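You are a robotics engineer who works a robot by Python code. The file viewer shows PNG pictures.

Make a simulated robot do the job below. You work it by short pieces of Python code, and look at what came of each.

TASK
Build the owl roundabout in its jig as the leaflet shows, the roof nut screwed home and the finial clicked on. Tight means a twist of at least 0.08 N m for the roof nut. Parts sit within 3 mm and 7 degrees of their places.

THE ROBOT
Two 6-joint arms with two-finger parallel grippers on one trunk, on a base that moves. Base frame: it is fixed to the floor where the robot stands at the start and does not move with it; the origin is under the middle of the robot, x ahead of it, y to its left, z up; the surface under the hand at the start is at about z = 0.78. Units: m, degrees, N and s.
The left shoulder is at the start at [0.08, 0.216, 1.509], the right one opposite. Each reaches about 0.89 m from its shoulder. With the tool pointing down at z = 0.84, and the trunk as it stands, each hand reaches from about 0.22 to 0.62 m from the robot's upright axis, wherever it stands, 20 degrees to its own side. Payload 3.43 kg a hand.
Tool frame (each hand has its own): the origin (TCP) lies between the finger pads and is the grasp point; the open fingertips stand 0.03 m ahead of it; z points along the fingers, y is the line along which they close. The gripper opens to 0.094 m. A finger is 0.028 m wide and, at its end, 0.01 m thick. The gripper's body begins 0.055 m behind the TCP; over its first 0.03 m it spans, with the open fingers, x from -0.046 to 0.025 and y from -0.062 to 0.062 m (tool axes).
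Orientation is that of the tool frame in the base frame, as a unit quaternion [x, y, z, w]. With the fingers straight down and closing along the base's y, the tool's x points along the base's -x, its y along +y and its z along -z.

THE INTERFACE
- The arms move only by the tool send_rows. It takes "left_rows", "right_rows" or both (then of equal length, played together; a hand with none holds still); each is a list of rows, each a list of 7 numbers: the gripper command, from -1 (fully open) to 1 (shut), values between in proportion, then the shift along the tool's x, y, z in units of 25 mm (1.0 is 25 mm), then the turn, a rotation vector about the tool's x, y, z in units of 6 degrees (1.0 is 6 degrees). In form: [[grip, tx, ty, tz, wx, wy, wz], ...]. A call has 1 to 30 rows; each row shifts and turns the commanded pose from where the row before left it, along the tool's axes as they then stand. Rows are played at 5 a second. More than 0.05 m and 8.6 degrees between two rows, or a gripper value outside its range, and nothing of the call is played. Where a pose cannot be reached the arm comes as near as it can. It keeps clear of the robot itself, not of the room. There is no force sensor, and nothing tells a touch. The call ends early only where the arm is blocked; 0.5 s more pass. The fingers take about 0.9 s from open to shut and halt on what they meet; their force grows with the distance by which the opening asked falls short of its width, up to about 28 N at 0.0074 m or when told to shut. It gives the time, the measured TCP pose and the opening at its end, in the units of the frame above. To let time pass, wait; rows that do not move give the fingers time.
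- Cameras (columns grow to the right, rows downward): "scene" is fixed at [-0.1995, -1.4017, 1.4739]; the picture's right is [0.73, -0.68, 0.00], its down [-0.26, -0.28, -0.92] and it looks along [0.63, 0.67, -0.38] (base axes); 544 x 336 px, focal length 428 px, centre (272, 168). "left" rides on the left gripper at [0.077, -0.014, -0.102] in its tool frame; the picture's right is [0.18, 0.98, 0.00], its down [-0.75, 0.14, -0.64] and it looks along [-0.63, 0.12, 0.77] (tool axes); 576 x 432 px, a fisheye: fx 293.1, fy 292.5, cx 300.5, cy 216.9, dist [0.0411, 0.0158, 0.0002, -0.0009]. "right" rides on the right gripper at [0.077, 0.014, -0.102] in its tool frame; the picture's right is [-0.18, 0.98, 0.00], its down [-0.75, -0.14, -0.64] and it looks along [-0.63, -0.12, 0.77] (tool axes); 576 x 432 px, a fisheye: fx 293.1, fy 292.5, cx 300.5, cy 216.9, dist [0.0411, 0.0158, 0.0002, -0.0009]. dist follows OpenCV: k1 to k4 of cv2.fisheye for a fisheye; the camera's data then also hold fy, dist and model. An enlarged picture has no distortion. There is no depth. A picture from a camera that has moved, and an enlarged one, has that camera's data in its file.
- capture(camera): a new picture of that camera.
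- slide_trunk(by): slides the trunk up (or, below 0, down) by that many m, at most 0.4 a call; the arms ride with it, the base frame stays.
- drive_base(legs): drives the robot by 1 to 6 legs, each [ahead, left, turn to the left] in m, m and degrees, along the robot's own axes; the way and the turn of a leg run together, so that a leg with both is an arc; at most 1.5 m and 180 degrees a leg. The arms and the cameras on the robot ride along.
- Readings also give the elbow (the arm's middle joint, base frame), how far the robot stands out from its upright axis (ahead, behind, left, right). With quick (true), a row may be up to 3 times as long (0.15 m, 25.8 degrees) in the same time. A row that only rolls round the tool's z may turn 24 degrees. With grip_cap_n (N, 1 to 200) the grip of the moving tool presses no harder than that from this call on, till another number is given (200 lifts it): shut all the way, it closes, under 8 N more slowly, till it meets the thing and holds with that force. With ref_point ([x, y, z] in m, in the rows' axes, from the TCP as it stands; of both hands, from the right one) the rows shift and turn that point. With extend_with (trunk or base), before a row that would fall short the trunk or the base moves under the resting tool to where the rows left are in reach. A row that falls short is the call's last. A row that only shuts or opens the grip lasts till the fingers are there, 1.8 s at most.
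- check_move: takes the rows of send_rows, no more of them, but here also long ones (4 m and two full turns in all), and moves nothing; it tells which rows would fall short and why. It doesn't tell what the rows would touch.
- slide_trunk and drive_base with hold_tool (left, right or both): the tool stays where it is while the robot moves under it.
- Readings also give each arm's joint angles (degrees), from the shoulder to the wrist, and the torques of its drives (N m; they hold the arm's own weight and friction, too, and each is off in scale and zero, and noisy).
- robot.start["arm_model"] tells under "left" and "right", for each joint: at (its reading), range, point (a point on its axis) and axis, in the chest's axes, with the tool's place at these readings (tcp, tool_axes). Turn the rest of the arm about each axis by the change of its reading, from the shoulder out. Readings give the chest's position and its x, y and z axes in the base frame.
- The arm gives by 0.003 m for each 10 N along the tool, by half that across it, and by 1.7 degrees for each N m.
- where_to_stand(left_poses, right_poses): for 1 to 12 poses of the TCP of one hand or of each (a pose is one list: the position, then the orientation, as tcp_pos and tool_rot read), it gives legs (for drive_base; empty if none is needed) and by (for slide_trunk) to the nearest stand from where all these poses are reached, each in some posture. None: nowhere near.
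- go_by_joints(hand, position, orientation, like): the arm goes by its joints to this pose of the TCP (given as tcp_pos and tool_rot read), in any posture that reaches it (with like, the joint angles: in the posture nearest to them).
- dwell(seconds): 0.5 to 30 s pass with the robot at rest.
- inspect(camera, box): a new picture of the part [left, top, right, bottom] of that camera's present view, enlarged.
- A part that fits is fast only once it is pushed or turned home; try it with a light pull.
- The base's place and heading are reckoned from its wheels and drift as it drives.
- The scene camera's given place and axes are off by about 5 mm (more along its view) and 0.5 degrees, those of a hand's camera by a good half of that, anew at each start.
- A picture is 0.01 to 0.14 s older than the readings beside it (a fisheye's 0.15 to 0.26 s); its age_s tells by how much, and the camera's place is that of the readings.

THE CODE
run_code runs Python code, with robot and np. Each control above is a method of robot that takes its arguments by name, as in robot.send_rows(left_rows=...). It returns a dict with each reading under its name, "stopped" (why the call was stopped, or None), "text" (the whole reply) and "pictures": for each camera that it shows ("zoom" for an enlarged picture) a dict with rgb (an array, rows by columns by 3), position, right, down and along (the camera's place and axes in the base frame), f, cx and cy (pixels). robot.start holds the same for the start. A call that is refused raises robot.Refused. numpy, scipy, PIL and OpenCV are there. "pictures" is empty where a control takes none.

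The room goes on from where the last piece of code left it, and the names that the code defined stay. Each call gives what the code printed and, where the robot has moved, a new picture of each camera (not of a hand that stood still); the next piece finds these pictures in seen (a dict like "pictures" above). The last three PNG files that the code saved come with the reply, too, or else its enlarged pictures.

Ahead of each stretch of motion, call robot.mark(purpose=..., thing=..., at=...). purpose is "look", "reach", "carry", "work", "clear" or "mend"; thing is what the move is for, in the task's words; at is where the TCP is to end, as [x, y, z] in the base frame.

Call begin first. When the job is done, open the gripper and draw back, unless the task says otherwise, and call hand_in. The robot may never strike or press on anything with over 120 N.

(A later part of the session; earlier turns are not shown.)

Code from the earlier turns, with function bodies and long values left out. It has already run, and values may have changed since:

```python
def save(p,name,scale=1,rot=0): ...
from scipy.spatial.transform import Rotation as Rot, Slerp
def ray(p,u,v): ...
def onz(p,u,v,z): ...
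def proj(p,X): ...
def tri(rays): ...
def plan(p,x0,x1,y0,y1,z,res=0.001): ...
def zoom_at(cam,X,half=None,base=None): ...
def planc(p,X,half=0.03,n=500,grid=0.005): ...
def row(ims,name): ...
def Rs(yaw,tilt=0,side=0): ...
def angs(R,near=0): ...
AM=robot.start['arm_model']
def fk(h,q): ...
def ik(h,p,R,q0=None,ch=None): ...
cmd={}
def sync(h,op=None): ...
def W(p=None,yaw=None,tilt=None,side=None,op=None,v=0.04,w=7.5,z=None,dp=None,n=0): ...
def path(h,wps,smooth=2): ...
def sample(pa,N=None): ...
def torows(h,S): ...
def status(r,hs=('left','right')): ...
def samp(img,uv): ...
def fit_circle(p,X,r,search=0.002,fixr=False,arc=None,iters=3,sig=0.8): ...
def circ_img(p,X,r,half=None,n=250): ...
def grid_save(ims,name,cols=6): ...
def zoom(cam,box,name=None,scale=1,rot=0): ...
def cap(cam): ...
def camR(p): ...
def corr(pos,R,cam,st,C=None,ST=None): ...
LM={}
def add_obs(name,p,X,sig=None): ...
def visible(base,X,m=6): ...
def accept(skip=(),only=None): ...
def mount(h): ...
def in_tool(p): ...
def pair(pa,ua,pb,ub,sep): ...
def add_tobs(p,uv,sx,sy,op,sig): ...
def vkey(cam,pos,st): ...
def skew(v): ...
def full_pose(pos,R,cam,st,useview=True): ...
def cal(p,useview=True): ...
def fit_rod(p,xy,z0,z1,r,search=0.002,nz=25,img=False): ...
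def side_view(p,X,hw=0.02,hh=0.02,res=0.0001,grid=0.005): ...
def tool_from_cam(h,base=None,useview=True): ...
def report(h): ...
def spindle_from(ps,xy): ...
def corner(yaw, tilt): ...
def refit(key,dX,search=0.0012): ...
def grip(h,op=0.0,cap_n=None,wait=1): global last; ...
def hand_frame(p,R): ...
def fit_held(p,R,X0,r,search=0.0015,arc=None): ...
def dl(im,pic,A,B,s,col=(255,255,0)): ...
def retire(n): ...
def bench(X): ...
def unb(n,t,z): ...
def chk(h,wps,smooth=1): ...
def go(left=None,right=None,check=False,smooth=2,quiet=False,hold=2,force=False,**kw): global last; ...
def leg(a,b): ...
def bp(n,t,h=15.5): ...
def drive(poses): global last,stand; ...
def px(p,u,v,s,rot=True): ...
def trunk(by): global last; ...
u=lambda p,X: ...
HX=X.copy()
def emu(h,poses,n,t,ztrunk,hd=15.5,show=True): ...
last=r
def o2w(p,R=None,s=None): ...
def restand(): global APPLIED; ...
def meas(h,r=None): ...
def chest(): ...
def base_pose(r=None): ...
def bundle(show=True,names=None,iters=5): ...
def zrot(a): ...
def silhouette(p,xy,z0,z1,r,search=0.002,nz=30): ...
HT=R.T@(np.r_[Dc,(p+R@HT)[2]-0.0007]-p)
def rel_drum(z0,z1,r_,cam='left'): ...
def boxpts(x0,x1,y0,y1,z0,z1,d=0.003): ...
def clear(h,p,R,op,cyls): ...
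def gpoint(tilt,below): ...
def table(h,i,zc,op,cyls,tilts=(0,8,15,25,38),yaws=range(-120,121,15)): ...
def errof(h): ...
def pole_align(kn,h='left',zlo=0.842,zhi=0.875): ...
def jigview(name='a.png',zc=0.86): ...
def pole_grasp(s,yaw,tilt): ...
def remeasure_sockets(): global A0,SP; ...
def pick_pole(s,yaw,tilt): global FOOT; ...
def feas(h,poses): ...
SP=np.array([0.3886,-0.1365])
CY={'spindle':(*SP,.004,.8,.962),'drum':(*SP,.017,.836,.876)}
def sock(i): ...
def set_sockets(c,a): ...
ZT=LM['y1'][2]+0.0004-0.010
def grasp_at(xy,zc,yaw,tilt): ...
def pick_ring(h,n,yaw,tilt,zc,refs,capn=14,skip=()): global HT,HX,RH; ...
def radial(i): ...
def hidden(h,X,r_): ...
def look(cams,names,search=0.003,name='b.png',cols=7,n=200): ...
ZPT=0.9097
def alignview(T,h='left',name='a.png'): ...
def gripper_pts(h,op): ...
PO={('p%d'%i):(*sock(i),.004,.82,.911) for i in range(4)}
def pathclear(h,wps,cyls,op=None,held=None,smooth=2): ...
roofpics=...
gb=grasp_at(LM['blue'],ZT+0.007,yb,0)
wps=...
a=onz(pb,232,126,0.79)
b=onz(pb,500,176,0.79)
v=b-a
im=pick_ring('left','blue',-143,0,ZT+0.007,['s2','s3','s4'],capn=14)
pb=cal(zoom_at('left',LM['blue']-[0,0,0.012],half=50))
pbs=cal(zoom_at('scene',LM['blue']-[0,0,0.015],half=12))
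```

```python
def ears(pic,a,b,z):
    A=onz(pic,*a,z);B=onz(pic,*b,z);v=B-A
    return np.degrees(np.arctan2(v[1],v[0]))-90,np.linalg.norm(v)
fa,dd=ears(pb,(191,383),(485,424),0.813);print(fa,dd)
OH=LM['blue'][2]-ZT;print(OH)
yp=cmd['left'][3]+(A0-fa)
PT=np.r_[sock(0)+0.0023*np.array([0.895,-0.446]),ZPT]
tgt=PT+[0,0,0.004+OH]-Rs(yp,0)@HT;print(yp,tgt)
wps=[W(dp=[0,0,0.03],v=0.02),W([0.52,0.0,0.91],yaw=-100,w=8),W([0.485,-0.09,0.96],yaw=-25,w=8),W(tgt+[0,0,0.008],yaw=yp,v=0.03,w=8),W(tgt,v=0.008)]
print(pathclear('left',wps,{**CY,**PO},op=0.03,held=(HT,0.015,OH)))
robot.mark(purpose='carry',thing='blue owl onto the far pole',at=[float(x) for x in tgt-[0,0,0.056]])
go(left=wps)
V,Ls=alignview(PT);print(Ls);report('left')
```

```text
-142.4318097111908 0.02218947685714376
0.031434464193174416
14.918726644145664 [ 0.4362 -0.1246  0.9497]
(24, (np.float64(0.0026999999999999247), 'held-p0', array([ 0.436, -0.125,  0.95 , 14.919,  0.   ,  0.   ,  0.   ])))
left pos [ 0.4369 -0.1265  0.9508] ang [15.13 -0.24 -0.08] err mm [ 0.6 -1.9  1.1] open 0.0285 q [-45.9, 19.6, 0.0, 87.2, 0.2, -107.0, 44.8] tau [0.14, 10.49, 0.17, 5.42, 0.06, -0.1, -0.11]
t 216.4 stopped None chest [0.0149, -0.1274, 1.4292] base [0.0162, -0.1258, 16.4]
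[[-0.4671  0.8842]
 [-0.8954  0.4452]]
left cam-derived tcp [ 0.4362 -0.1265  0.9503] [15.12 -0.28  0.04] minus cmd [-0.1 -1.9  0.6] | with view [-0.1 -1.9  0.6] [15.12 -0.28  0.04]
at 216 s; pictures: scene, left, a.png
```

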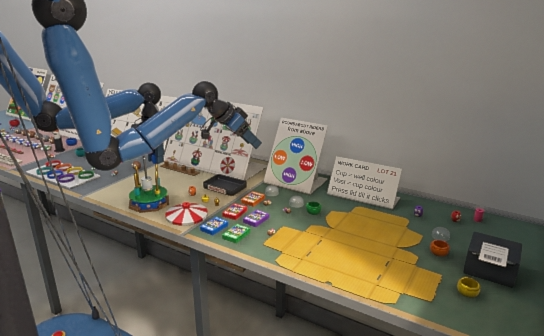

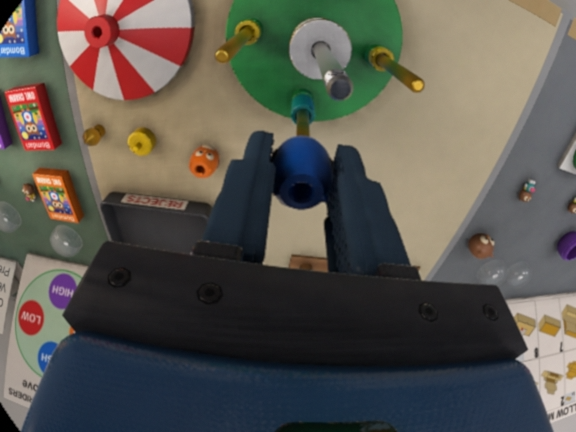

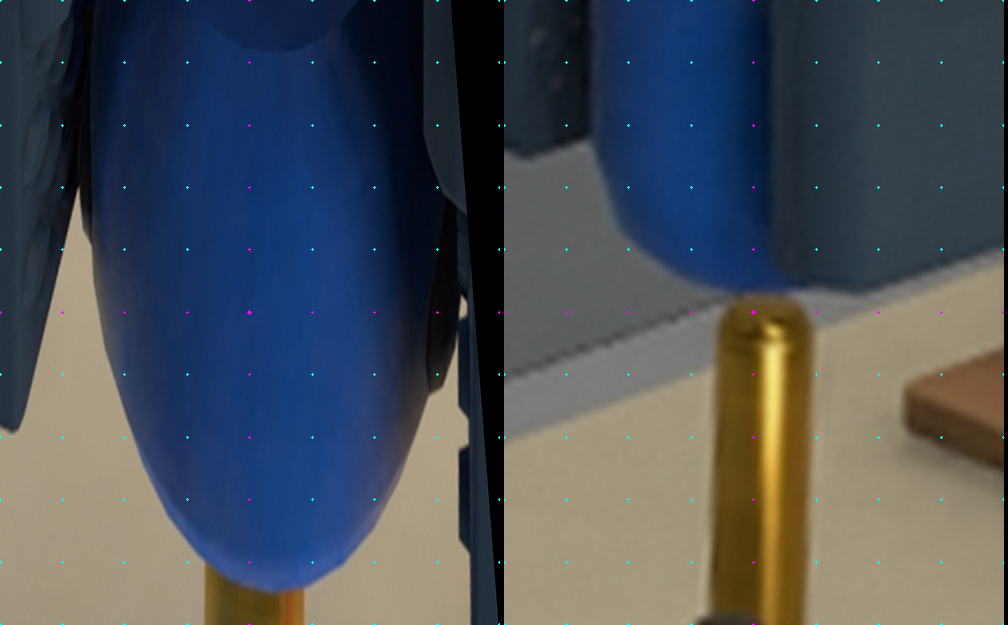

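```python
look(['left'],['orange','nut'],search=0.003,name='b.png')
po=cal(zoom_at('left',LM['orange']-[0,0,0.012],half=26));pn=cal(zoom_at('left',LM['nut'],half=24));pf=cal(zoom_at('left',np.array([0.555,-0.305,0.795]),half=24));pr=cal(zoom_at('left',np.array([0.44,-0.30,0.81]),half=45))
roofpics.append(pr)
row([po['rgb'],pn['rgb']],'a.png');row([pf['rgb'],pr['rgb']],'c.png')
```

```text
orange left d mm [-0.43  0.21] r 4.43 e 0.02
nut left d mm [-0.41  0.51] r 13.61 e 0.05
at 216 s; pictures: b.png, a.png, c.png
```

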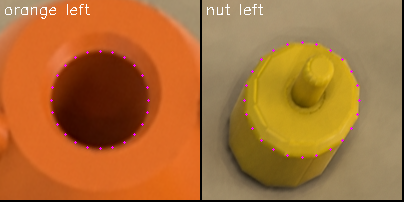

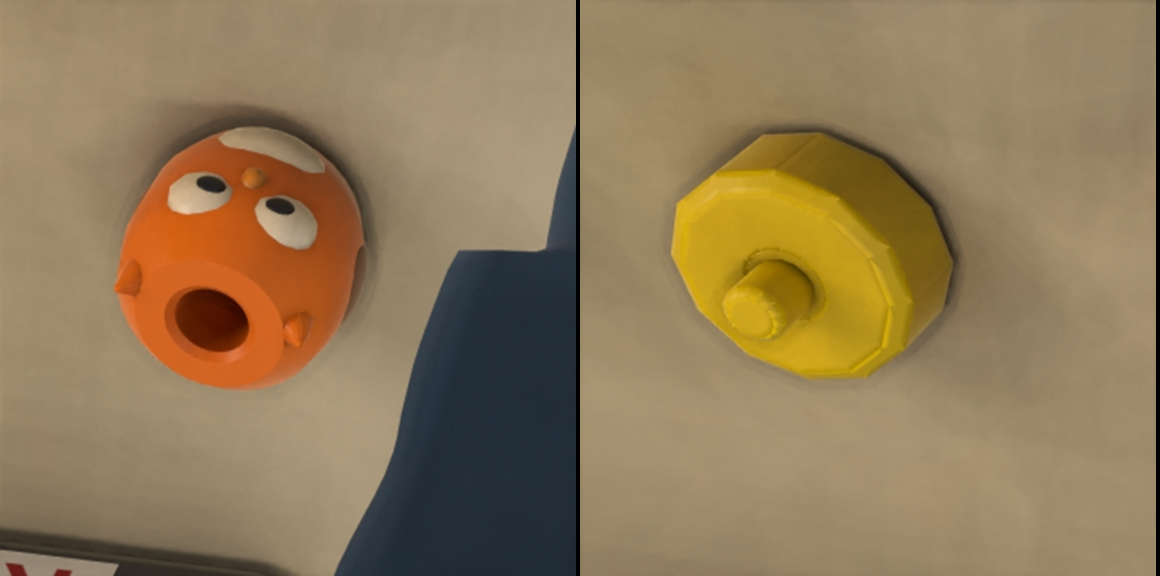

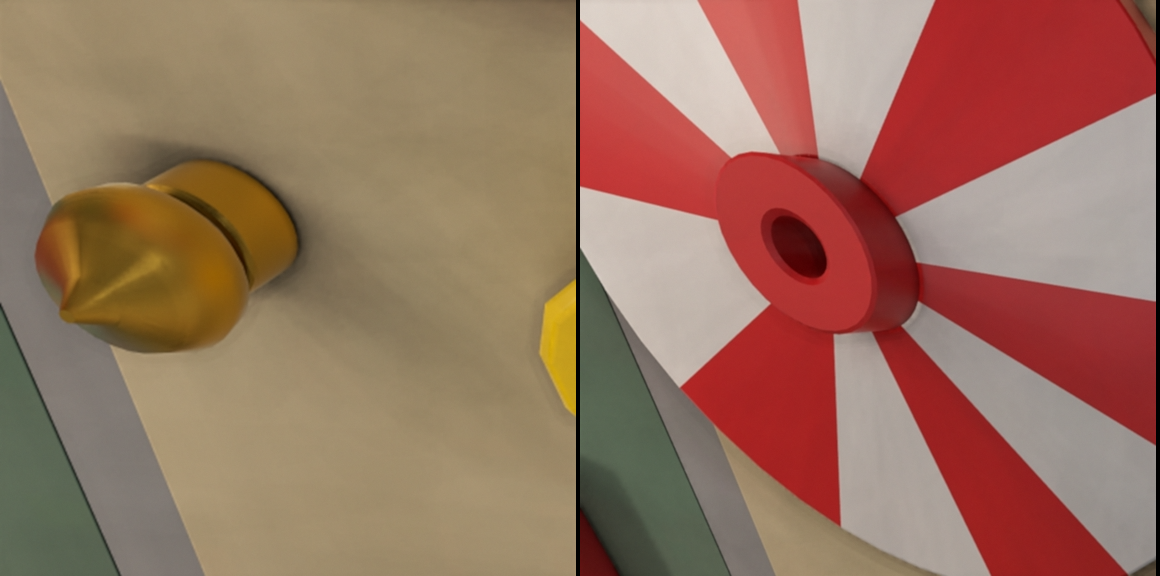

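```python
accept(only=['orange']);bundle(show=False)
print('orange facing',ears(cal(po),(295,333),(115,291),0.813))
d=np.linalg.solve(Ls,[-0.0014,0.0002]);print(d)
go(left=[W(dp=np.r_[-0.65*d,-0.001],n=2),W(dp=[0,0,-0.008],v=0.004),W(dp=[0,0,-0.012],v=0.006)])
V,Ls=alignview(PT-[0,0,0.012]);report('left');jigview('b.png')
```

```text
orange facing (np.float64(-170.41140970940765), np.float64(0.021525150961555644))
[-0.0014 -0.0023]
left pos [ 0.437  -0.1253  0.9311] ang [15.02 -0.    0.  ] err mm [-0.2 -2.2  2.4] open 0.0285 q [-45.8, 18.8, 0.0, 84.6, -0.1, -103.3, 44.6] tau [-0.12, 10.51, 0.09, 5.25, 0.05, -0.14, -0.07]
t 218.6 stopped None chest [0.015, -0.1275, 1.4292] base [0.0162, -0.1258, 16.4]
left cam-derived tcp [ 0.4383 -0.1262  0.9309] [15.06  0.07 -0.06] minus cmd [ 1.1 -3.1  2.2] | with view [ 1.1 -3.1  2.2] [15.06  0.07 -0.06]
at 219 s; pictures: scene, left, a.png, b.png
```

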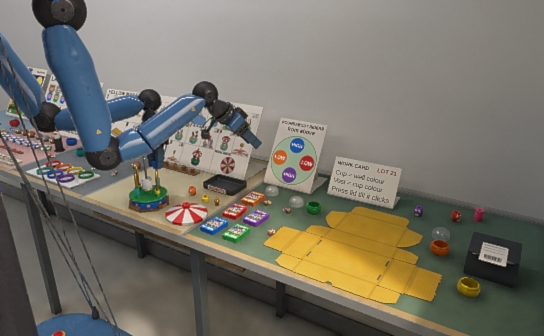

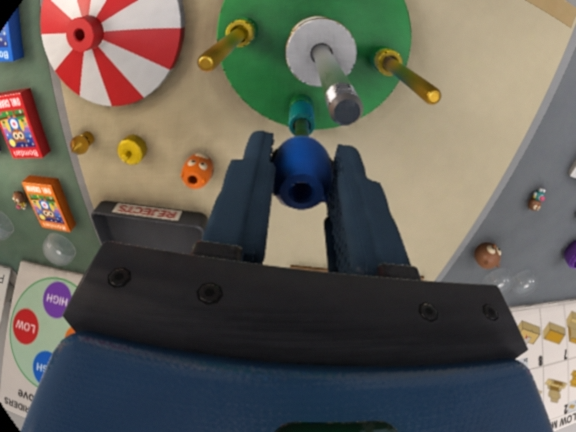

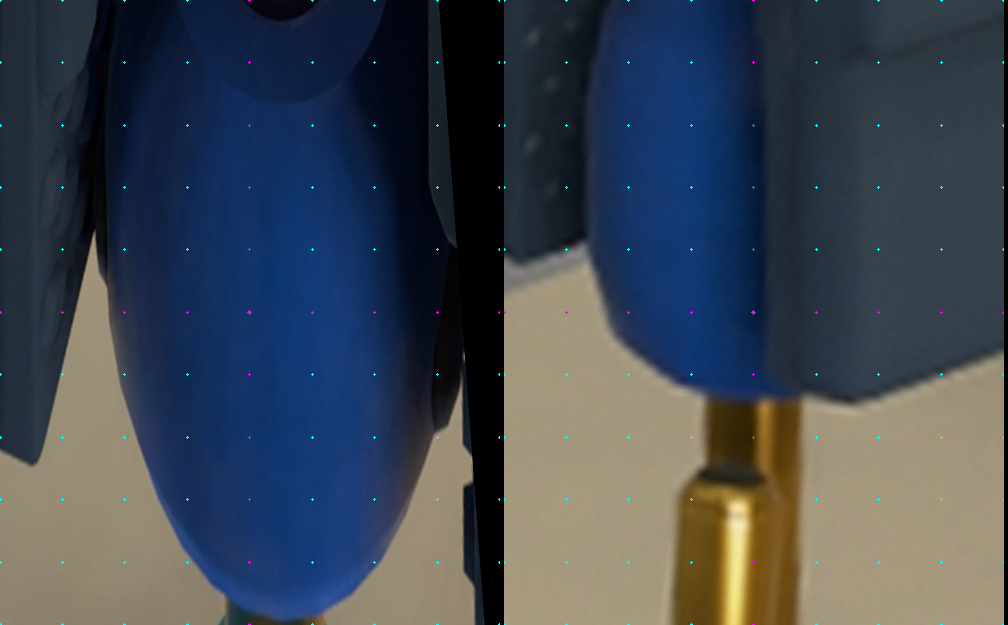

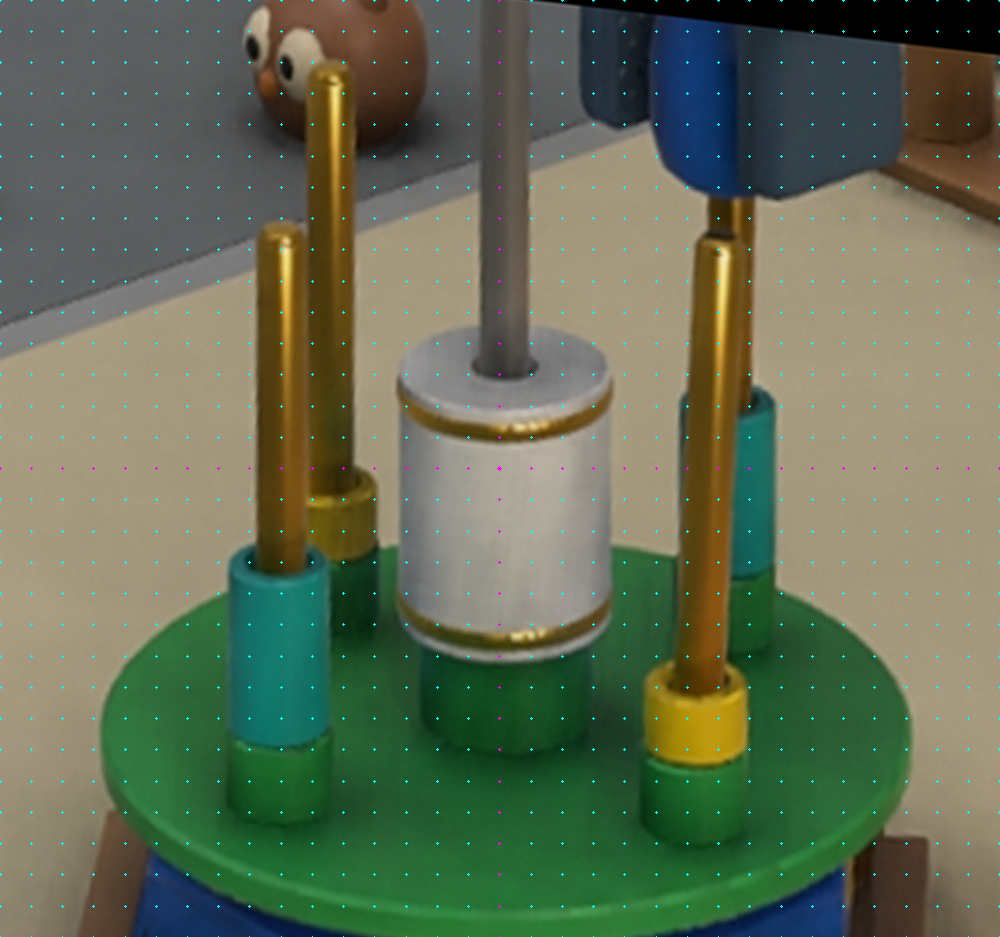

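```python
go(left=[W(dp=[-0.0006,0.0008,-0.028],v=0.014),W(dp=[0,0,-0.007],v=0.005)])
report('left');jigview('b.png')
pb=cal(zoom_at('left',tool_from_cam('left')[0]-[0,0,0.016],half=50));save(pb,'a.png')
```

```text
left pos [ 0.4371 -0.1236  0.8956] ang [15.02 -0.    0.  ] err mm [ 0.5 -1.3  1.9] open 0.0285 q [-45.7, 18.3, 0.0, 79.0, 0.0, -97.2, 44.5] tau [-0.2, 10.35, 0.08, 5.23, -0.05, -0.01, -0.04]
t 220.1 stopped None chest [0.0148, -0.1274, 1.4292] base [0.0162, -0.1258, 16.4]
left cam-derived tcp [ 0.4375 -0.1236  0.8955] [14.97 -0.01  0.02] minus cmd [ 1.  -1.3  1.8] | with view [ 1.  -1.3  1.8] [14.97 -0.01  0.02]
at 220 s; pictures: scene, left, b.png, a.png
```

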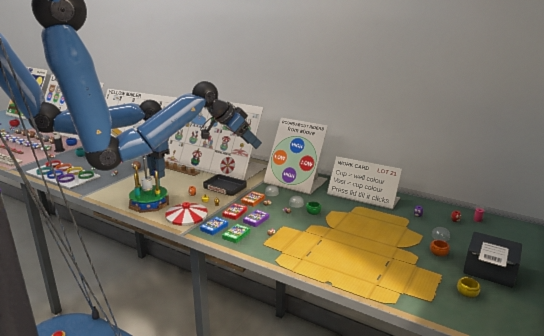

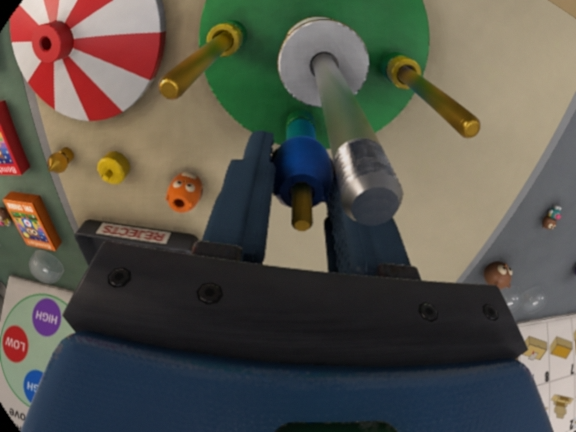

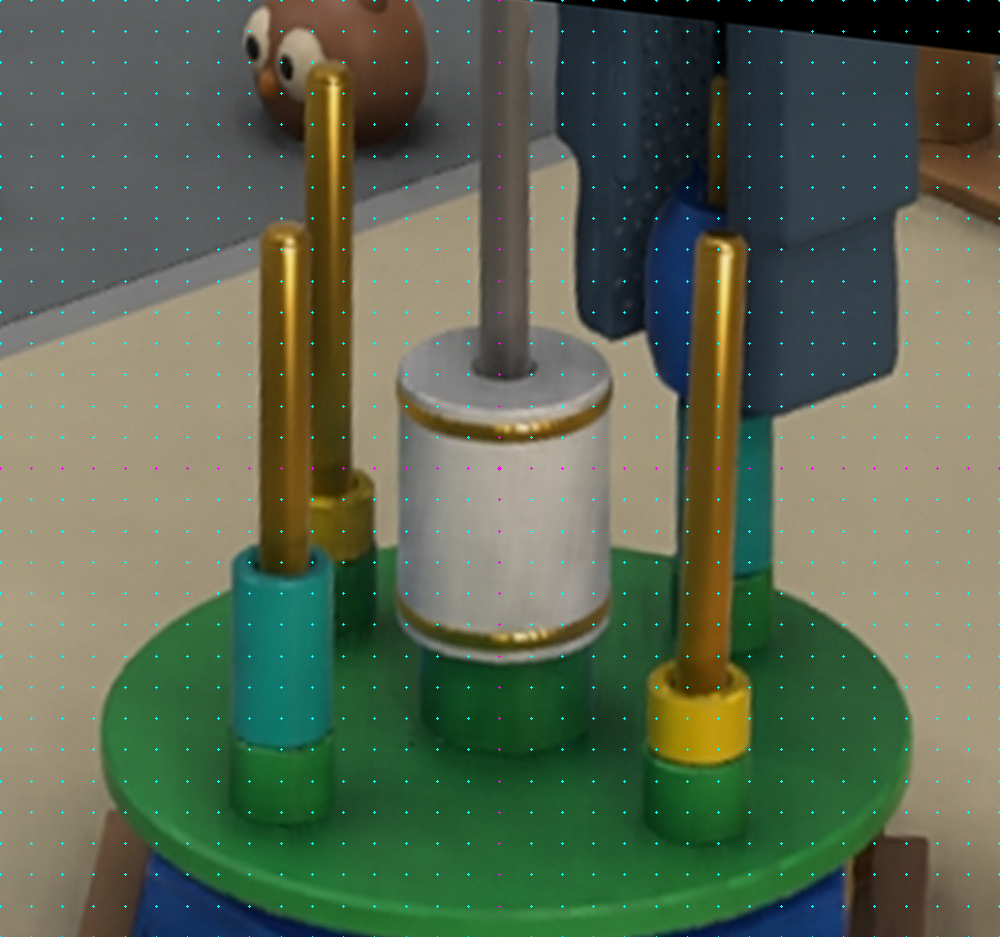

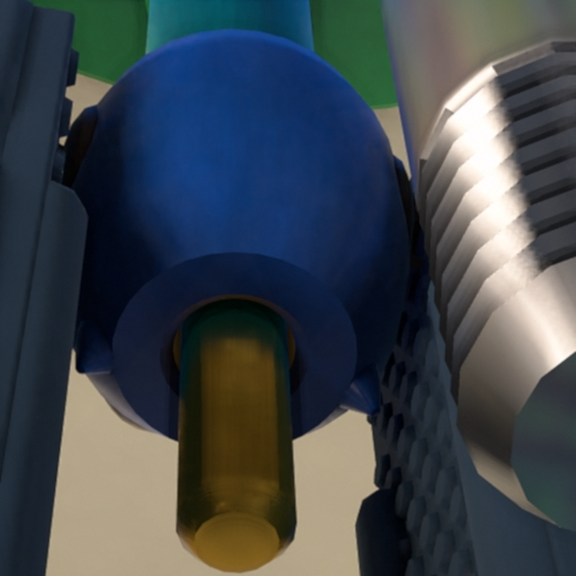

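```python
def owlcyl(i,z0): s=sock(i);return (s[0],s[1],0.016,z0,z0+0.034)
CYL={**CY,**PO,'blue':owlcyl(0,0.857),'plat':(SP[0],SP[1],0.066,0.78,0.823),'nut':(LM['nut'][0],LM['nut'][1],0.015,0.78,0.805),'fin':(0.555,-0.305,0.012,0.78,0.815),'roof':(0.441,-0.297,0.068,0.78,0.81),'hub':(0.441,-0.297,0.014,0.78,0.83)}
print(AM['left']['range'],AM['right']['range'])
FO=189.6
for h in ('left','right'):
  for tl in (0,10,15):
    for yk in ((-50,-35,-20,-5,10) if h=='left' else (-170,-155,150,170,190,10,-10)):
        ypl=yk+(105.5-FO)
        g=grasp_at(LM['orange'],ZT+0.007,yk,tl);gp=grasp_at(sock(1),0.842+0.007,ypl,tl)
        c1=clear(h,g,Rs(yk,tl),0.044,CYL);c2=clear(h,gp,Rs(ypl,tl),0.04,{k:v for k,v in CYL.items() if k!='p1'})
        q1=ik(h,g,Rs(yk,tl))
        print(h,tl,yk,round(ypl),'pick',round(c1[0]*1000),c1[1],'place',round(c2[0]*1000),c2[1],q1[0],q1[1])
```

```text
[[-107.0, 107.0], [-66.0, 124.0], [0.0, 0.0], [2.0, 147.0], [-164.0, 164.0], [-115.0, 115.0], [-172.0, 172.0]] [[-107.0, 107.0], [-66.0, 124.0], [0.0, 0.0], [2.0, 147.0], [-164.0, 164.0], [-115.0, 115.0], [-172.0, 172.0]]
left 0 -50 -134 pick 2 p0 place -5 drum [-45.9  48.5   0.   12.5   0.  -56.7 -20.4] 24.0
left 0 -35 -119 pick 7 p0 place -3 spindle [-45.9  48.5   0.   12.5   0.  -56.7  -5.4] 24.0
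left 0 -20 -104 pick 15 nut place -3 spindle [-45.9  48.5   0.   12.5   0.  -56.7   9.6] 24.0
left 0 -5 -89 pick 16 nut place -2 spindle [-45.9  48.5   0.   12.5   0.  -56.7  24.6] 24.0
left 0 10 -74 pick 17 nut place -2 spindle [-45.9  48.5   0.   12.5   0.  -56.7  39.6] 24.0
left 10 -50 -134 pick -2 blue place -6 drum [-44.5  47.4   0.   12.5   4.8 -50.2 -24.4] 2.9
left 10 -35 -119 pick -3 p0 place -1 drum [-45.5  47.3   0.   12.5   1.3 -49.6  -6.5] 1.5
left 10 -20 -104 pick 1 blue place 4 spindle [-46.5  47.4   0.   12.5  -2.3 -49.7  11.6] 1.7
left 10 -5 -89 pick 4 p3 place 9 spindle [-47.4  47.4   0.   12.5  -5.6 -50.5  29.4] 3.7
left 10 10 -74 pick 18 nut place 10 spindle [-48.2  47.6   0.   12.5  -8.3 -51.7  46.6] 7.1
left 15 -50 -134 pick -9 blue place -7 drum [-43.8  38.3   0.   29.9   7.  -54.5 -25.8] 0.0
left 15 -35 -119 pick -10 blue place -2 drum [-45.3  36.8   0.   32.8   1.9 -54.6  -6.8] 0.0
left 15 -20 -104 pick 1 blue place 5 drum [-46.9  37.    0.   32.3  -3.3 -54.6  12.2] 0.0
left 15 -5 -89 pick -3 p3 place 11 blue [-48.3  39.1   0.   28.3  -8.3 -54.3  31.2] 0.0
left 15 10 -74 pick 18 nut place 15 blue [-49.6  46.9   0.   12.5 -13.6 -49.2  51.3] 0.1
right 0 -170 -254 pick 17 nut place 16 blue [ -1.5   9.1   0.   77.2  -0.  -86.3 187.8] 0.0
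right 0 -155 -239 pick 15 nut place 13 drum [ -1.5   9.1   0.   77.2  -0.  -86.3 172.8] 0.0
right 0 150 66 pick 18 nut place 4 drum [  -1.5    9.1    0.    77.2   -0.   -86.3 -132.3] 0.0
right 0 170 86 pick 15 nut place 9 blue [ -1.5   9.1   0.   77.2  -0.  -86.3 207.7] 0.0
right 0 190 106 pick 17 nut place 16 blue [ -1.5   9.1   0.   77.2  -0.  -86.3 187.8] 0.0
right 0 10 -74 pick 17 nut place -2 spindle [ -1.5   9.1   0.   77.2  -0.  -86.3   7.8] 0.0
right 0 -10 -94 pick 2 p0 place -3 spindle [ -1.5   9.1   0.   77.2  -0.  -86.3  27.8] 0.0
right 10 -170 -254 pick 18 nut place 2 spindle [ -0.9  15.7   0.   68.    1.2 -93.6 187.1] 0.0
right 10 -155 -239 pick 17 nut place 0 spindle [ -2.1  15.7   0.   68.   -1.2 -93.6 173.4] 0.0
right 10 150 66 pick 18 nut place -3 spindle [   2.1   13.7    0.    70.9    6.9  -91.7 -136.1] 0.0
right 10 170 86 pick 15 nut place -1 spindle [  0.7  15.    0.   69.    4.3 -93.  205.4] 0.0
right 10 190 106 pick 18 nut place 2 spindle [ -0.9  15.7   0.   68.    1.2 -93.6 187.1] 0.0
right 10 10 -74 pick 2 p3 place 10 spindle [ -2.3   3.    0.   84.5  -1.5 -77.7   8.7] 0.0
right 10 -10 -94 pick -2 blue place 7 spindle [ -4.1   3.7   0.   83.7  -5.1 -78.8  31. ] 0.0
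right 15 -170 -254 pick 19 nut place -3 spindle [ -0.6  19.3   0.   62.1   1.8 -96.3 186.8] 0.0
right 15 -155 -239 pick 18 nut place -3 spindle [ -2.4  19.3   0.   62.1  -1.7 -96.3 173.6] 0.0
right 15 150 66 pick 18 nut place -2 spindle [   3.7   16.2    0.    66.6   10.1  -94.  -137.8] 0.0
right 15 170 86 pick 15 nut place -3 spindle [  1.7  18.3   0.   63.6   6.2 -95.6 204.4] 0.0
right 15 190 106 pick 19 nut place -3 spindle [ -0.6  19.3   0.   62.1   1.8 -96.3 186.8] 0.0
right 15 10 -74 pick -3 p3 place 15 blue [ -2.7   0.2   0.   87.2  -2.4 -72.6   9.4] 0.0
right 15 -10 -94 pick -9 blue place 9 drum [ -5.6   1.3   0.   86.   -8.2 -74.6  33.1] 0.0
at 220 s; pictures: none, as the robot has not moved
```

```python
print(last['text'])
for h in ('left','right'):
    print(h,np.round(AM[h]['point'],3).tolist(),AM[h]['at'],AM[h]['tcp'])
PUR=unb(0.756,-1.056,0.811);RED=unb(0.788,-1.169,0.811);PNK=unb(0.826,-1.230,0.826)
def pose(p,yaw,tilt): return [float(x) for x in np.r_[p,Rot.from_matrix(Rs(yaw,tilt)).as_quat()]]
for tl in (0,10,20,30):
    r=robot.where_to_stand(left_poses=[pose(grasp_at(PUR,ZT+.007,15,tl),15,tl)],right_poses=[pose(grasp_at(RED,ZT+.007,15,tl),15,tl)])
    print(tl,r['text'][:300])
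```

```text
t: 220.1
left_tcp_pos: [0.4403, -0.1277, 0.8956]
left_tool_rot: [-0.131, 0.991, 0.0, 0.0]
left_opening: 0.0285
left_joint angles: [-45.7, 18.3, 0.0, 79.0, 0.0, -97.2, 44.5]
left_joint torques: [-0.2, 10.35, 0.08, 5.23, -0.05, -0.01, -0.04]
left_elbow: [0.1611, 0.0286, 1.0972]
right_tcp_pos: [0.6202, -0.4172, 1.04]
right_tool_rot: [0.11, 0.927, -0.045, 0.356]
right_opening: 0.0476
right_joint angles: [28.6, 1.8, 0.0, 117.8, -1.1, -77.6, 1.1]
right_joint torques: [-0.27, 11.98, 0.08, 6.04, -0.16, 0.41, 0.05]
right_elbow: [0.1987, -0.3232, 1.0662]
left joints allow a turn about the tool's z of: [210.0, -120.0]
trunk travel left (down, up): [-0.76, 0.08]
robot x, y, heading: [0.0162, -0.1258, 16.4]
stands out: [0.543, 0.401, 0.338, 0.493]
chest position: [0.0148, -0.1274, 1.4292]
chest axes: [[0.9599, 0.2805, -0.0002], [-0.2805, 0.9599, 0.0001], [0.0002, 0.0, 1.0]]
left [[0.08, 0.216, 0.102], [0.08, 0.216, 0.0], [0.101, 0.212, -0.106], [0.185, 0.195, -0.348], [0.291, 0.174, -0.338], [0.482, 0.137, -0.245], [0.483, 0.137, -0.315]] [-11.06, 11.33, 0.0, 104.06, 0.0, -115.17, 11.06] [0.4831, 0.1369, -0.4501]
right [[0.08, -0.216, 0.102], [0.08, -0.216, 0.0], [0.12, -0.227, -0.1], [0.248, -0.262, -0.32], [0.35, -0.291, -0.337], [0.555, -0.348, -0.298], [0.555, -0.348, -0.368]] [15.53, 22.77, 0.0, 77.79, -0.01, -100.56, -15.53] [0.5551, -0.3477, -0.5027]
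0 legs: None
by: None
10 legs: [[0.075, -0.975, 0.0]]
by: -0.3
20 legs: [[0.075, -0.975, 0.0]]
by: -0.4
30 legs: [[0.075, -0.975, 0.0]]
by: -0.4
at 220 s; pictures: scene
```

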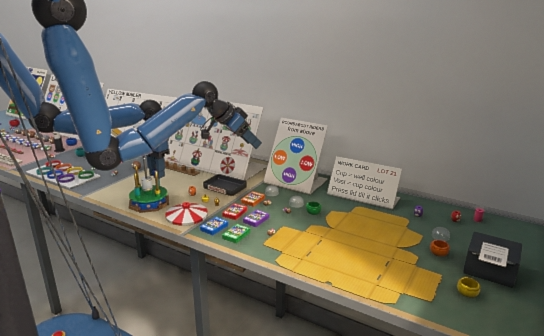

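```python
yo=184
g=grasp_at(LM['orange'],ZT+0.007,yo,0);print(g)
wl1=[W(op=0.04,n=2),W(dp=[0,0,0.06],v=0.03)]
wl2=[W([0.45,-0.02,0.975],tilt=5),W(unb(0.50,0.05,1.02),tilt=22,yaw=18,op=0.046),W(n=8)]
wr=[W([0.58,-0.34,0.99],yaw=45,tilt=12,side=0,w=8.2),W([0.545,-0.25,0.94],yaw=115,tilt=0,w=8.2),W(g+[0,0,0.055],yaw=yo,op=0.046,w=8.2),W(g+[0,0,0.034],v=0.012)]
print(pathclear('right',wr,CYL))
print(pathclear('left',wl1+wl2,{k:v for k,v in CYL.items() if k not in('p0','blue')}))
go(left=wl1+wl2,check=True);go(right=wr,check=True)
```

```text
[ 0.5372 -0.1832  0.815 ]
(28, (np.float64(0.026123728161095643), 'nut', array([  0.537,  -0.183,   0.849, 184.   ,   0.   ,   0.   ,   0.046])))
(21, (np.float64(0.01900236183704112), 'drum', array([ 0.437, -0.122,  0.894, 14.921,  0.   ,  0.   ,  0.005])))
left 0 [ 0.437 -0.122  0.894 14.921  0.     0.     0.01 ] [-45.5  18.3   0.   78.7   0.  -97.   44.1] 0.0 [0.158 0.034 1.097]
left 4 [ 0.439 -0.104  0.957 14.921  0.881  0.     0.04 ] [ -43.6   18.     0.    90.6   -0.6 -108.    42.1] 0.0 [0.158 0.039 1.096]
left 8 [ 0.456  0.05   0.991 15.984 10.868  0.     0.042] [ -26.     9.8    0.   107.6   -4.9 -107.5   23.9] 0.0 [0.125 0.09  1.079]
left 12 [ 0.468  0.182  1.02  18.    22.     0.     0.046] [  -8.3    7.2    0.   114.6   -3.8 -100.     8.6] 0.0 [0.109 0.118 1.074]
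left 16 [ 0.468  0.182  1.02  18.    22.     0.     0.046] [  -8.3    7.2    0.   114.6   -3.8 -100.     8.6] 0.0 [0.109 0.118 1.074]
left 20 [ 0.468  0.182  1.02  18.    22.     0.     0.046] [  -8.3    7.2    0.   114.6   -3.8 -100.     8.6] 0.0 [0.109 0.118 1.074]
21 every row is in reach
right 0 [  0.615  -0.407   1.037 -10.03   40.197  -0.125   0.048] [ 28.9   2.2   0.  117.5   1.6 -79.5  -2.3] 0.0 [ 0.198 -0.319  1.069]
right 4 [ 0.597 -0.371  1.012 19.014 25.315 -0.059  0.048] [ 30.4   7.1   0.  112.2  13.6 -97.5 -28.8] 0.0 [ 0.228 -0.328  1.074]
right 8 [ 0.578 -0.336  0.988 48.393 11.44  -0.     0.048] [  24.5   11.1    0.   105.2   10.1 -109.7  -52.7] 0.0 [ 0.253 -0.323  1.081]
right 12 [ 0.562 -0.294  0.965 80.552  5.905  0.     0.048] [  17.3   10.6    0.   102.1    6.3 -111.7  -79.2] 0.0 [ 0.252 -0.31   1.08 ]
right 16 [  0.546  -0.253   0.942 112.721   0.438   0.      0.048] [   8.7    8.5    0.   100.8    0.4 -109.4 -105. ] 0.0 [ 0.238 -0.296  1.076]
right 20 [  0.542  -0.221   0.909 145.319   0.      0.      0.047] [   3.8    7.8    0.    95.9   -0.  -103.6 -132.8] 0.0 [ 0.232 -0.289  1.075]
right 24 [  0.538  -0.189   0.876 177.953   0.      0.      0.046] [  -0.7    8.1    0.    89.5   -0.   -97.6 -161. ] 0.0 [ 0.232 -0.282  1.076]
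right 27 [  0.537  -0.183   0.849 184.      0.      0.      0.046] [  -1.5    8.4    0.    84.3   -0.   -92.7 -166.3] 0.0 [ 0.234 -0.28   1.076]
28 every row is in reach
at 220 s; pictures: scene
```

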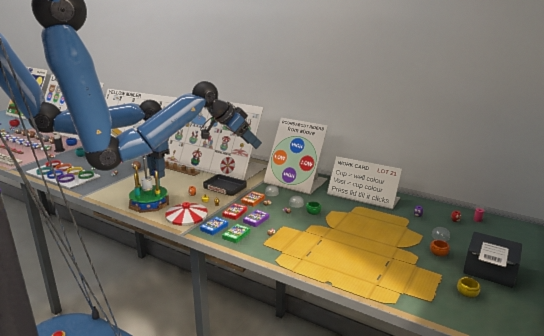

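```python
robot.mark(purpose='clear',thing='blue owl',at=[0.437,-0.122,0.954])
grip('left',0.04,wait=0)
go(left=wl1[1:],hold=0,quiet=True)
robot.mark(purpose='reach',thing='orange owl',at=[float(x) for x in g])
go(left=wl2,right=wr)
look(['right'],['orange','nut','s1','s2','s3','s4'],search=0.004)
print(errof('right'))
po=cal(zoom_at('right',LM['orange']-[0,0,0.012],half=45));pos_=cal(zoom_at('scene',LM['orange']-[0,0,0.015],half=12))
row([po['rgb'],side_view(pos_,LM['orange']-[0,0,0.015],0.02,0.022,0.00008)],'a.png');jigview('c.png')
```

```text
left opening 0.0406 t 220.9 None
left pos [0.4693 0.1792 1.0225] ang [18.26 21.95 -0.03] err mm [ 0.9 -2.6  2.5] open 0.0465 q [-8.6, 7.2, 0.0, 115.2, -4.0, -100.7, 9.0] tau [-0.19, 7.68, 0.14, 4.99, -0.08, 0.54, -0.05]
right pos [ 0.538  -0.1864  0.8483] ang [184.09  -0.22   0.12] err mm [ 0.8 -3.2 -0.7] open 0.0466 q [-1.2, 8.0, 0.0, 84.8, -0.1, -92.6, -166.8] tau [0.21, 13.74, 0.16, 6.0, -0.12, -0.18, 0.04]
t 228.0 stopped None chest [0.0149, -0.1272, 1.4292] base [0.0162, -0.1258, 16.4]
orange right d mm [-0.13 -1.2 ] r 4.48 e 0.02
nut right d mm [-0.02 -1.14] r 13.77 e 0.07
[ 0.0008 -0.0036 -0.0004]
at 228 s; pictures: scene, right, left, b.png, a.png, c.png
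```

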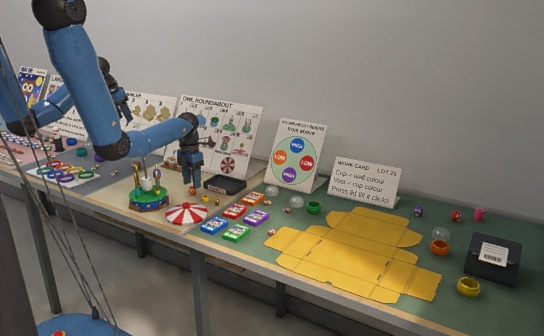

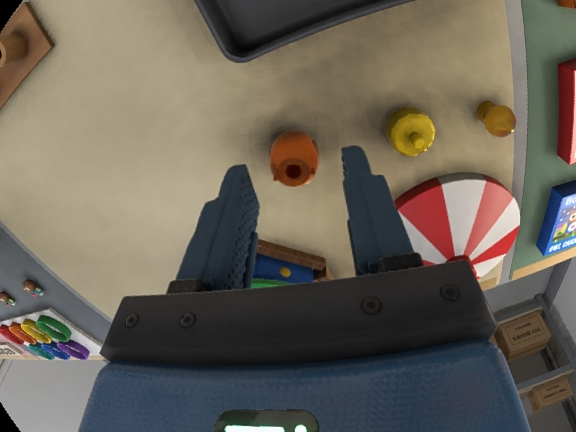

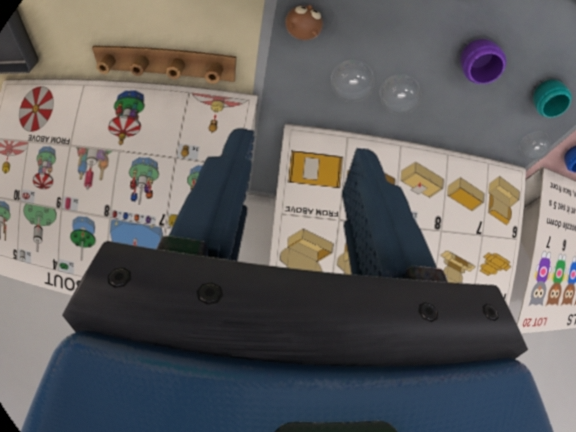

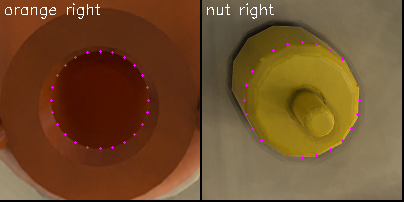

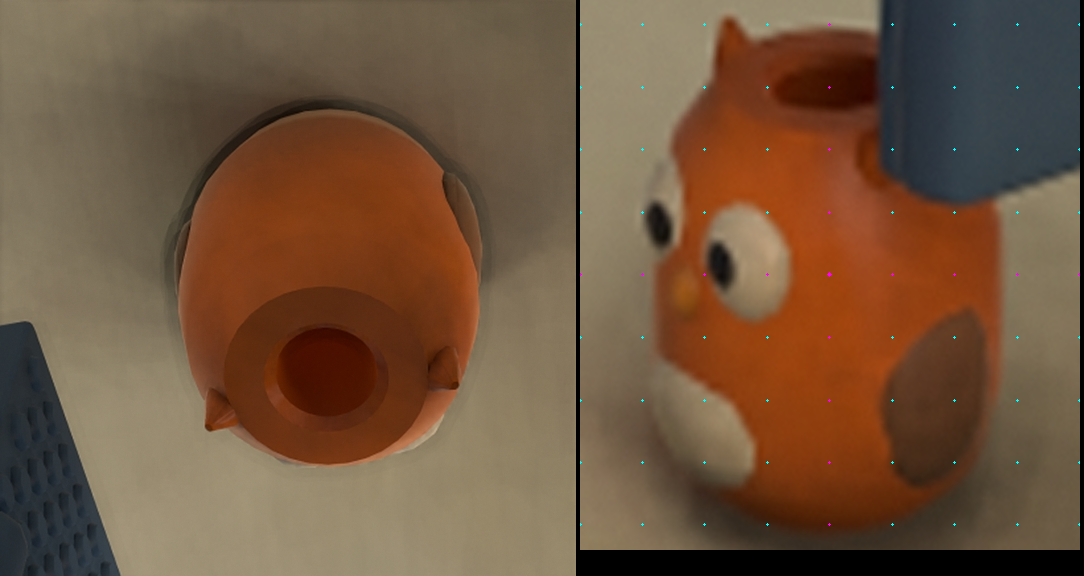

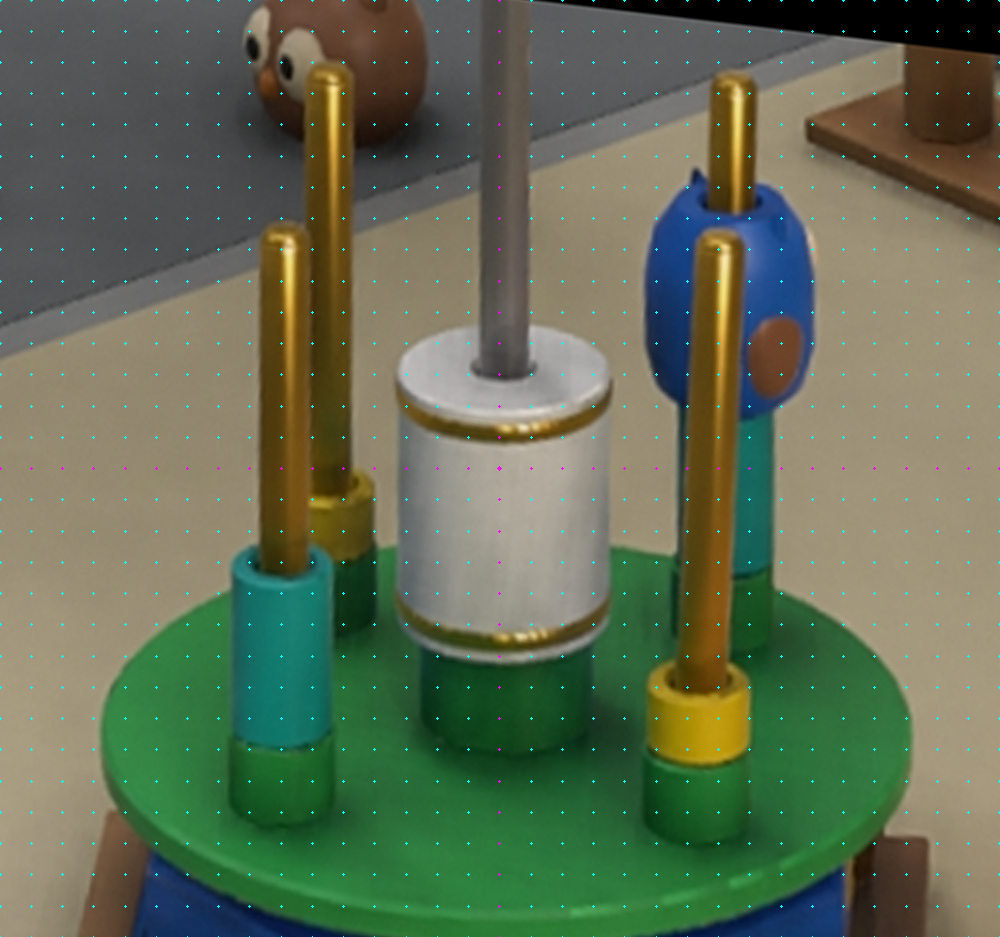

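```python
fo,dd=ears(po,(208,429),(457,388),0.813);print('facing',fo%360,dd)
pn=cal(zoom_at('right',LM['nut'],half=35));pf=cal(zoom_at('right',np.array([0.555,-0.305,0.795]),half=30));KEEP={'nut_r1':pn,'fin_r1':pf}
im=pick_ring('right','orange',184,0,ZT+0.007,['nut'],capn=14)
po=cal(zoom_at('right',LM['orange']-[0,0,0.012],half=50))
row([im,po['rgb']],'a.png'); print(HT,HX,cmd['right']); report('right')
row([pn['rgb'],pf['rgb']],'c.png')
```

```text
facing 184.43381092439188 0.022524645217516834
err [ 0.9195 -2.7264 -0.5089]
right opening 0.0284 t 231.2 None
nut right d mm [1.   1.07] r 13.6 e 0.08
held [ 0.0011 -0.0002  0.003 ] r 4.47 e 0.02 corner z 0.7864442986380574
[ 0.0011 -0.0002  0.003 ] [ 0.0011  0.0002 -0.003 ] [  0.5367  -0.1817   0.8153 183.9947   0.       0.       0.    ]
right cam-derived tcp [ 0.537  -0.1836  0.814 ] [184.1   -0.31   0.13] minus cmd [ 0.3 -1.9 -1.3] | with view [-0.1 -2.5 -0.8] [184.1   -0.3    0.14]
at 231 s; pictures: scene, right, b.png, a.png, c.png
```

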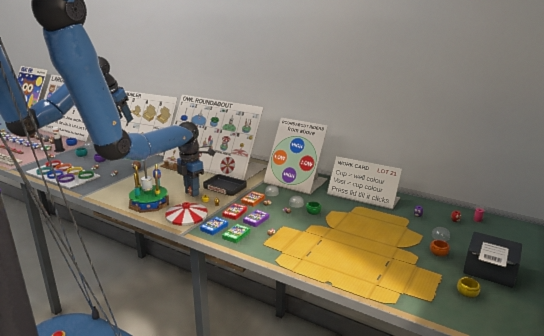

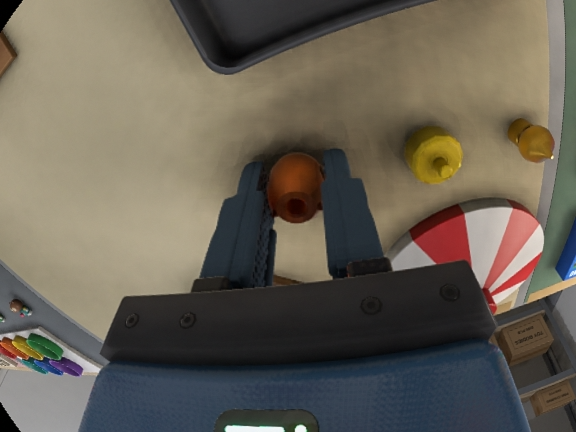

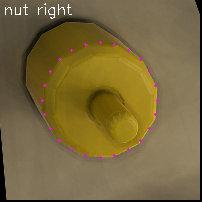

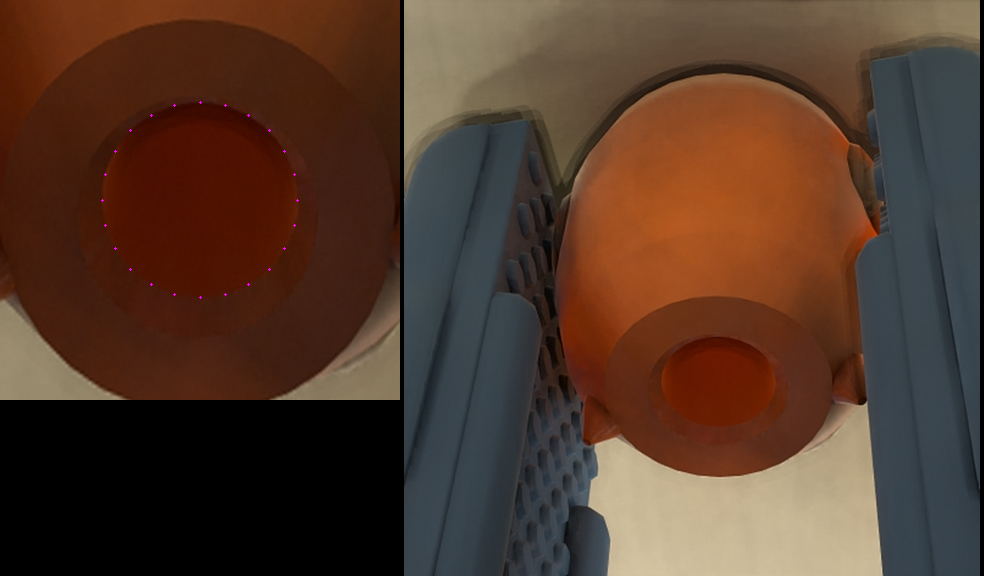

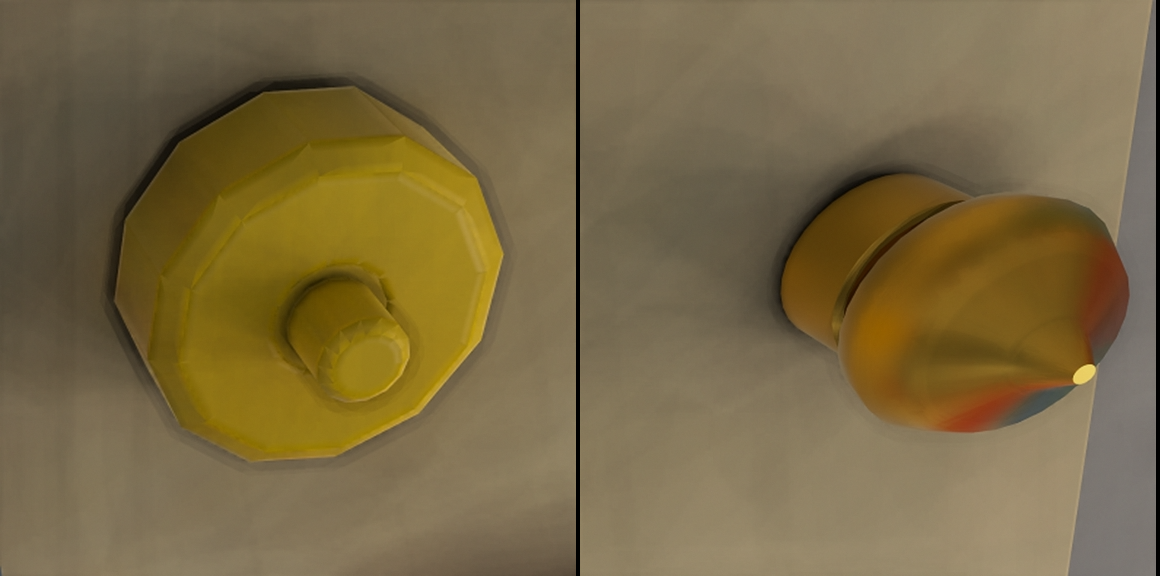

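```python
fa,dd=ears(po,(185,445),(459,403),0.813);fa%=360;print(fa,dd)
yp=cmd['right'][3]+(A0+90-fa)
PT=np.r_[sock(1),ZPT]
tgt=PT+[0,0,0.005+OH]-Rs(yp,0)@HT;print(yp,tgt)
wps=[W(dp=[0,0,0.03],v=0.02),W([0.515,-0.15,0.925],yaw=165),W([0.46,-0.10,0.963],yaw=135),W(tgt+[0.01,0.002,0.011],yaw=yp,v=0.03),W(tgt,v=0.008)]
print(pathclear('right',wps,{k:v for k,v in CYL.items() if k!='p1'},op=0.03,held=(HT,0.015,OH)))
robot.mark(purpose='carry',thing='orange owl onto the left pole',at=[float(x) for x in tgt-[0,0,0.072]])
go(right=wps)
V,Ls=alignview(PT,'right');print(Ls);report('right');jigview('b.png')
```

```text
184.6368455316391 0.02206692473414831
104.84714199419193 [ 0.3769 -0.0903  0.9491]
(15, (np.float64(0.012325671688997095), 'spindle', array([  0.416,  -0.093,   0.961, 116.9  ,   0.   ,   0.   ,   0.   ])))
right pos [ 0.3771 -0.093   0.9486] ang [104.59   0.23  -0.11] err mm [ 0.2 -2.6 -0.5] open 0.0284 q [-26.8, -5.0, 0.0, 117.8, 0.2, -112.7, -61.6] tau [0.17, 9.39, 0.55, 5.04, -0.15, -0.17, 0.0]
t 234.7 stopped None chest [0.0147, -0.1272, 1.4292] base [0.0162, -0.1258, 16.4]
[[-0.999  -0.0441]
 [-0.9154  0.4026]]
right cam-derived tcp [ 0.3769 -0.092   0.9488] [104.62   0.25   0.02] minus cmd [ 0.  -1.7 -0.3] | with view [ 0.  -1.7 -0.3] [104.62   0.25   0.02]
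at 235 s; pictures: scene, right, a.png, b.png
```

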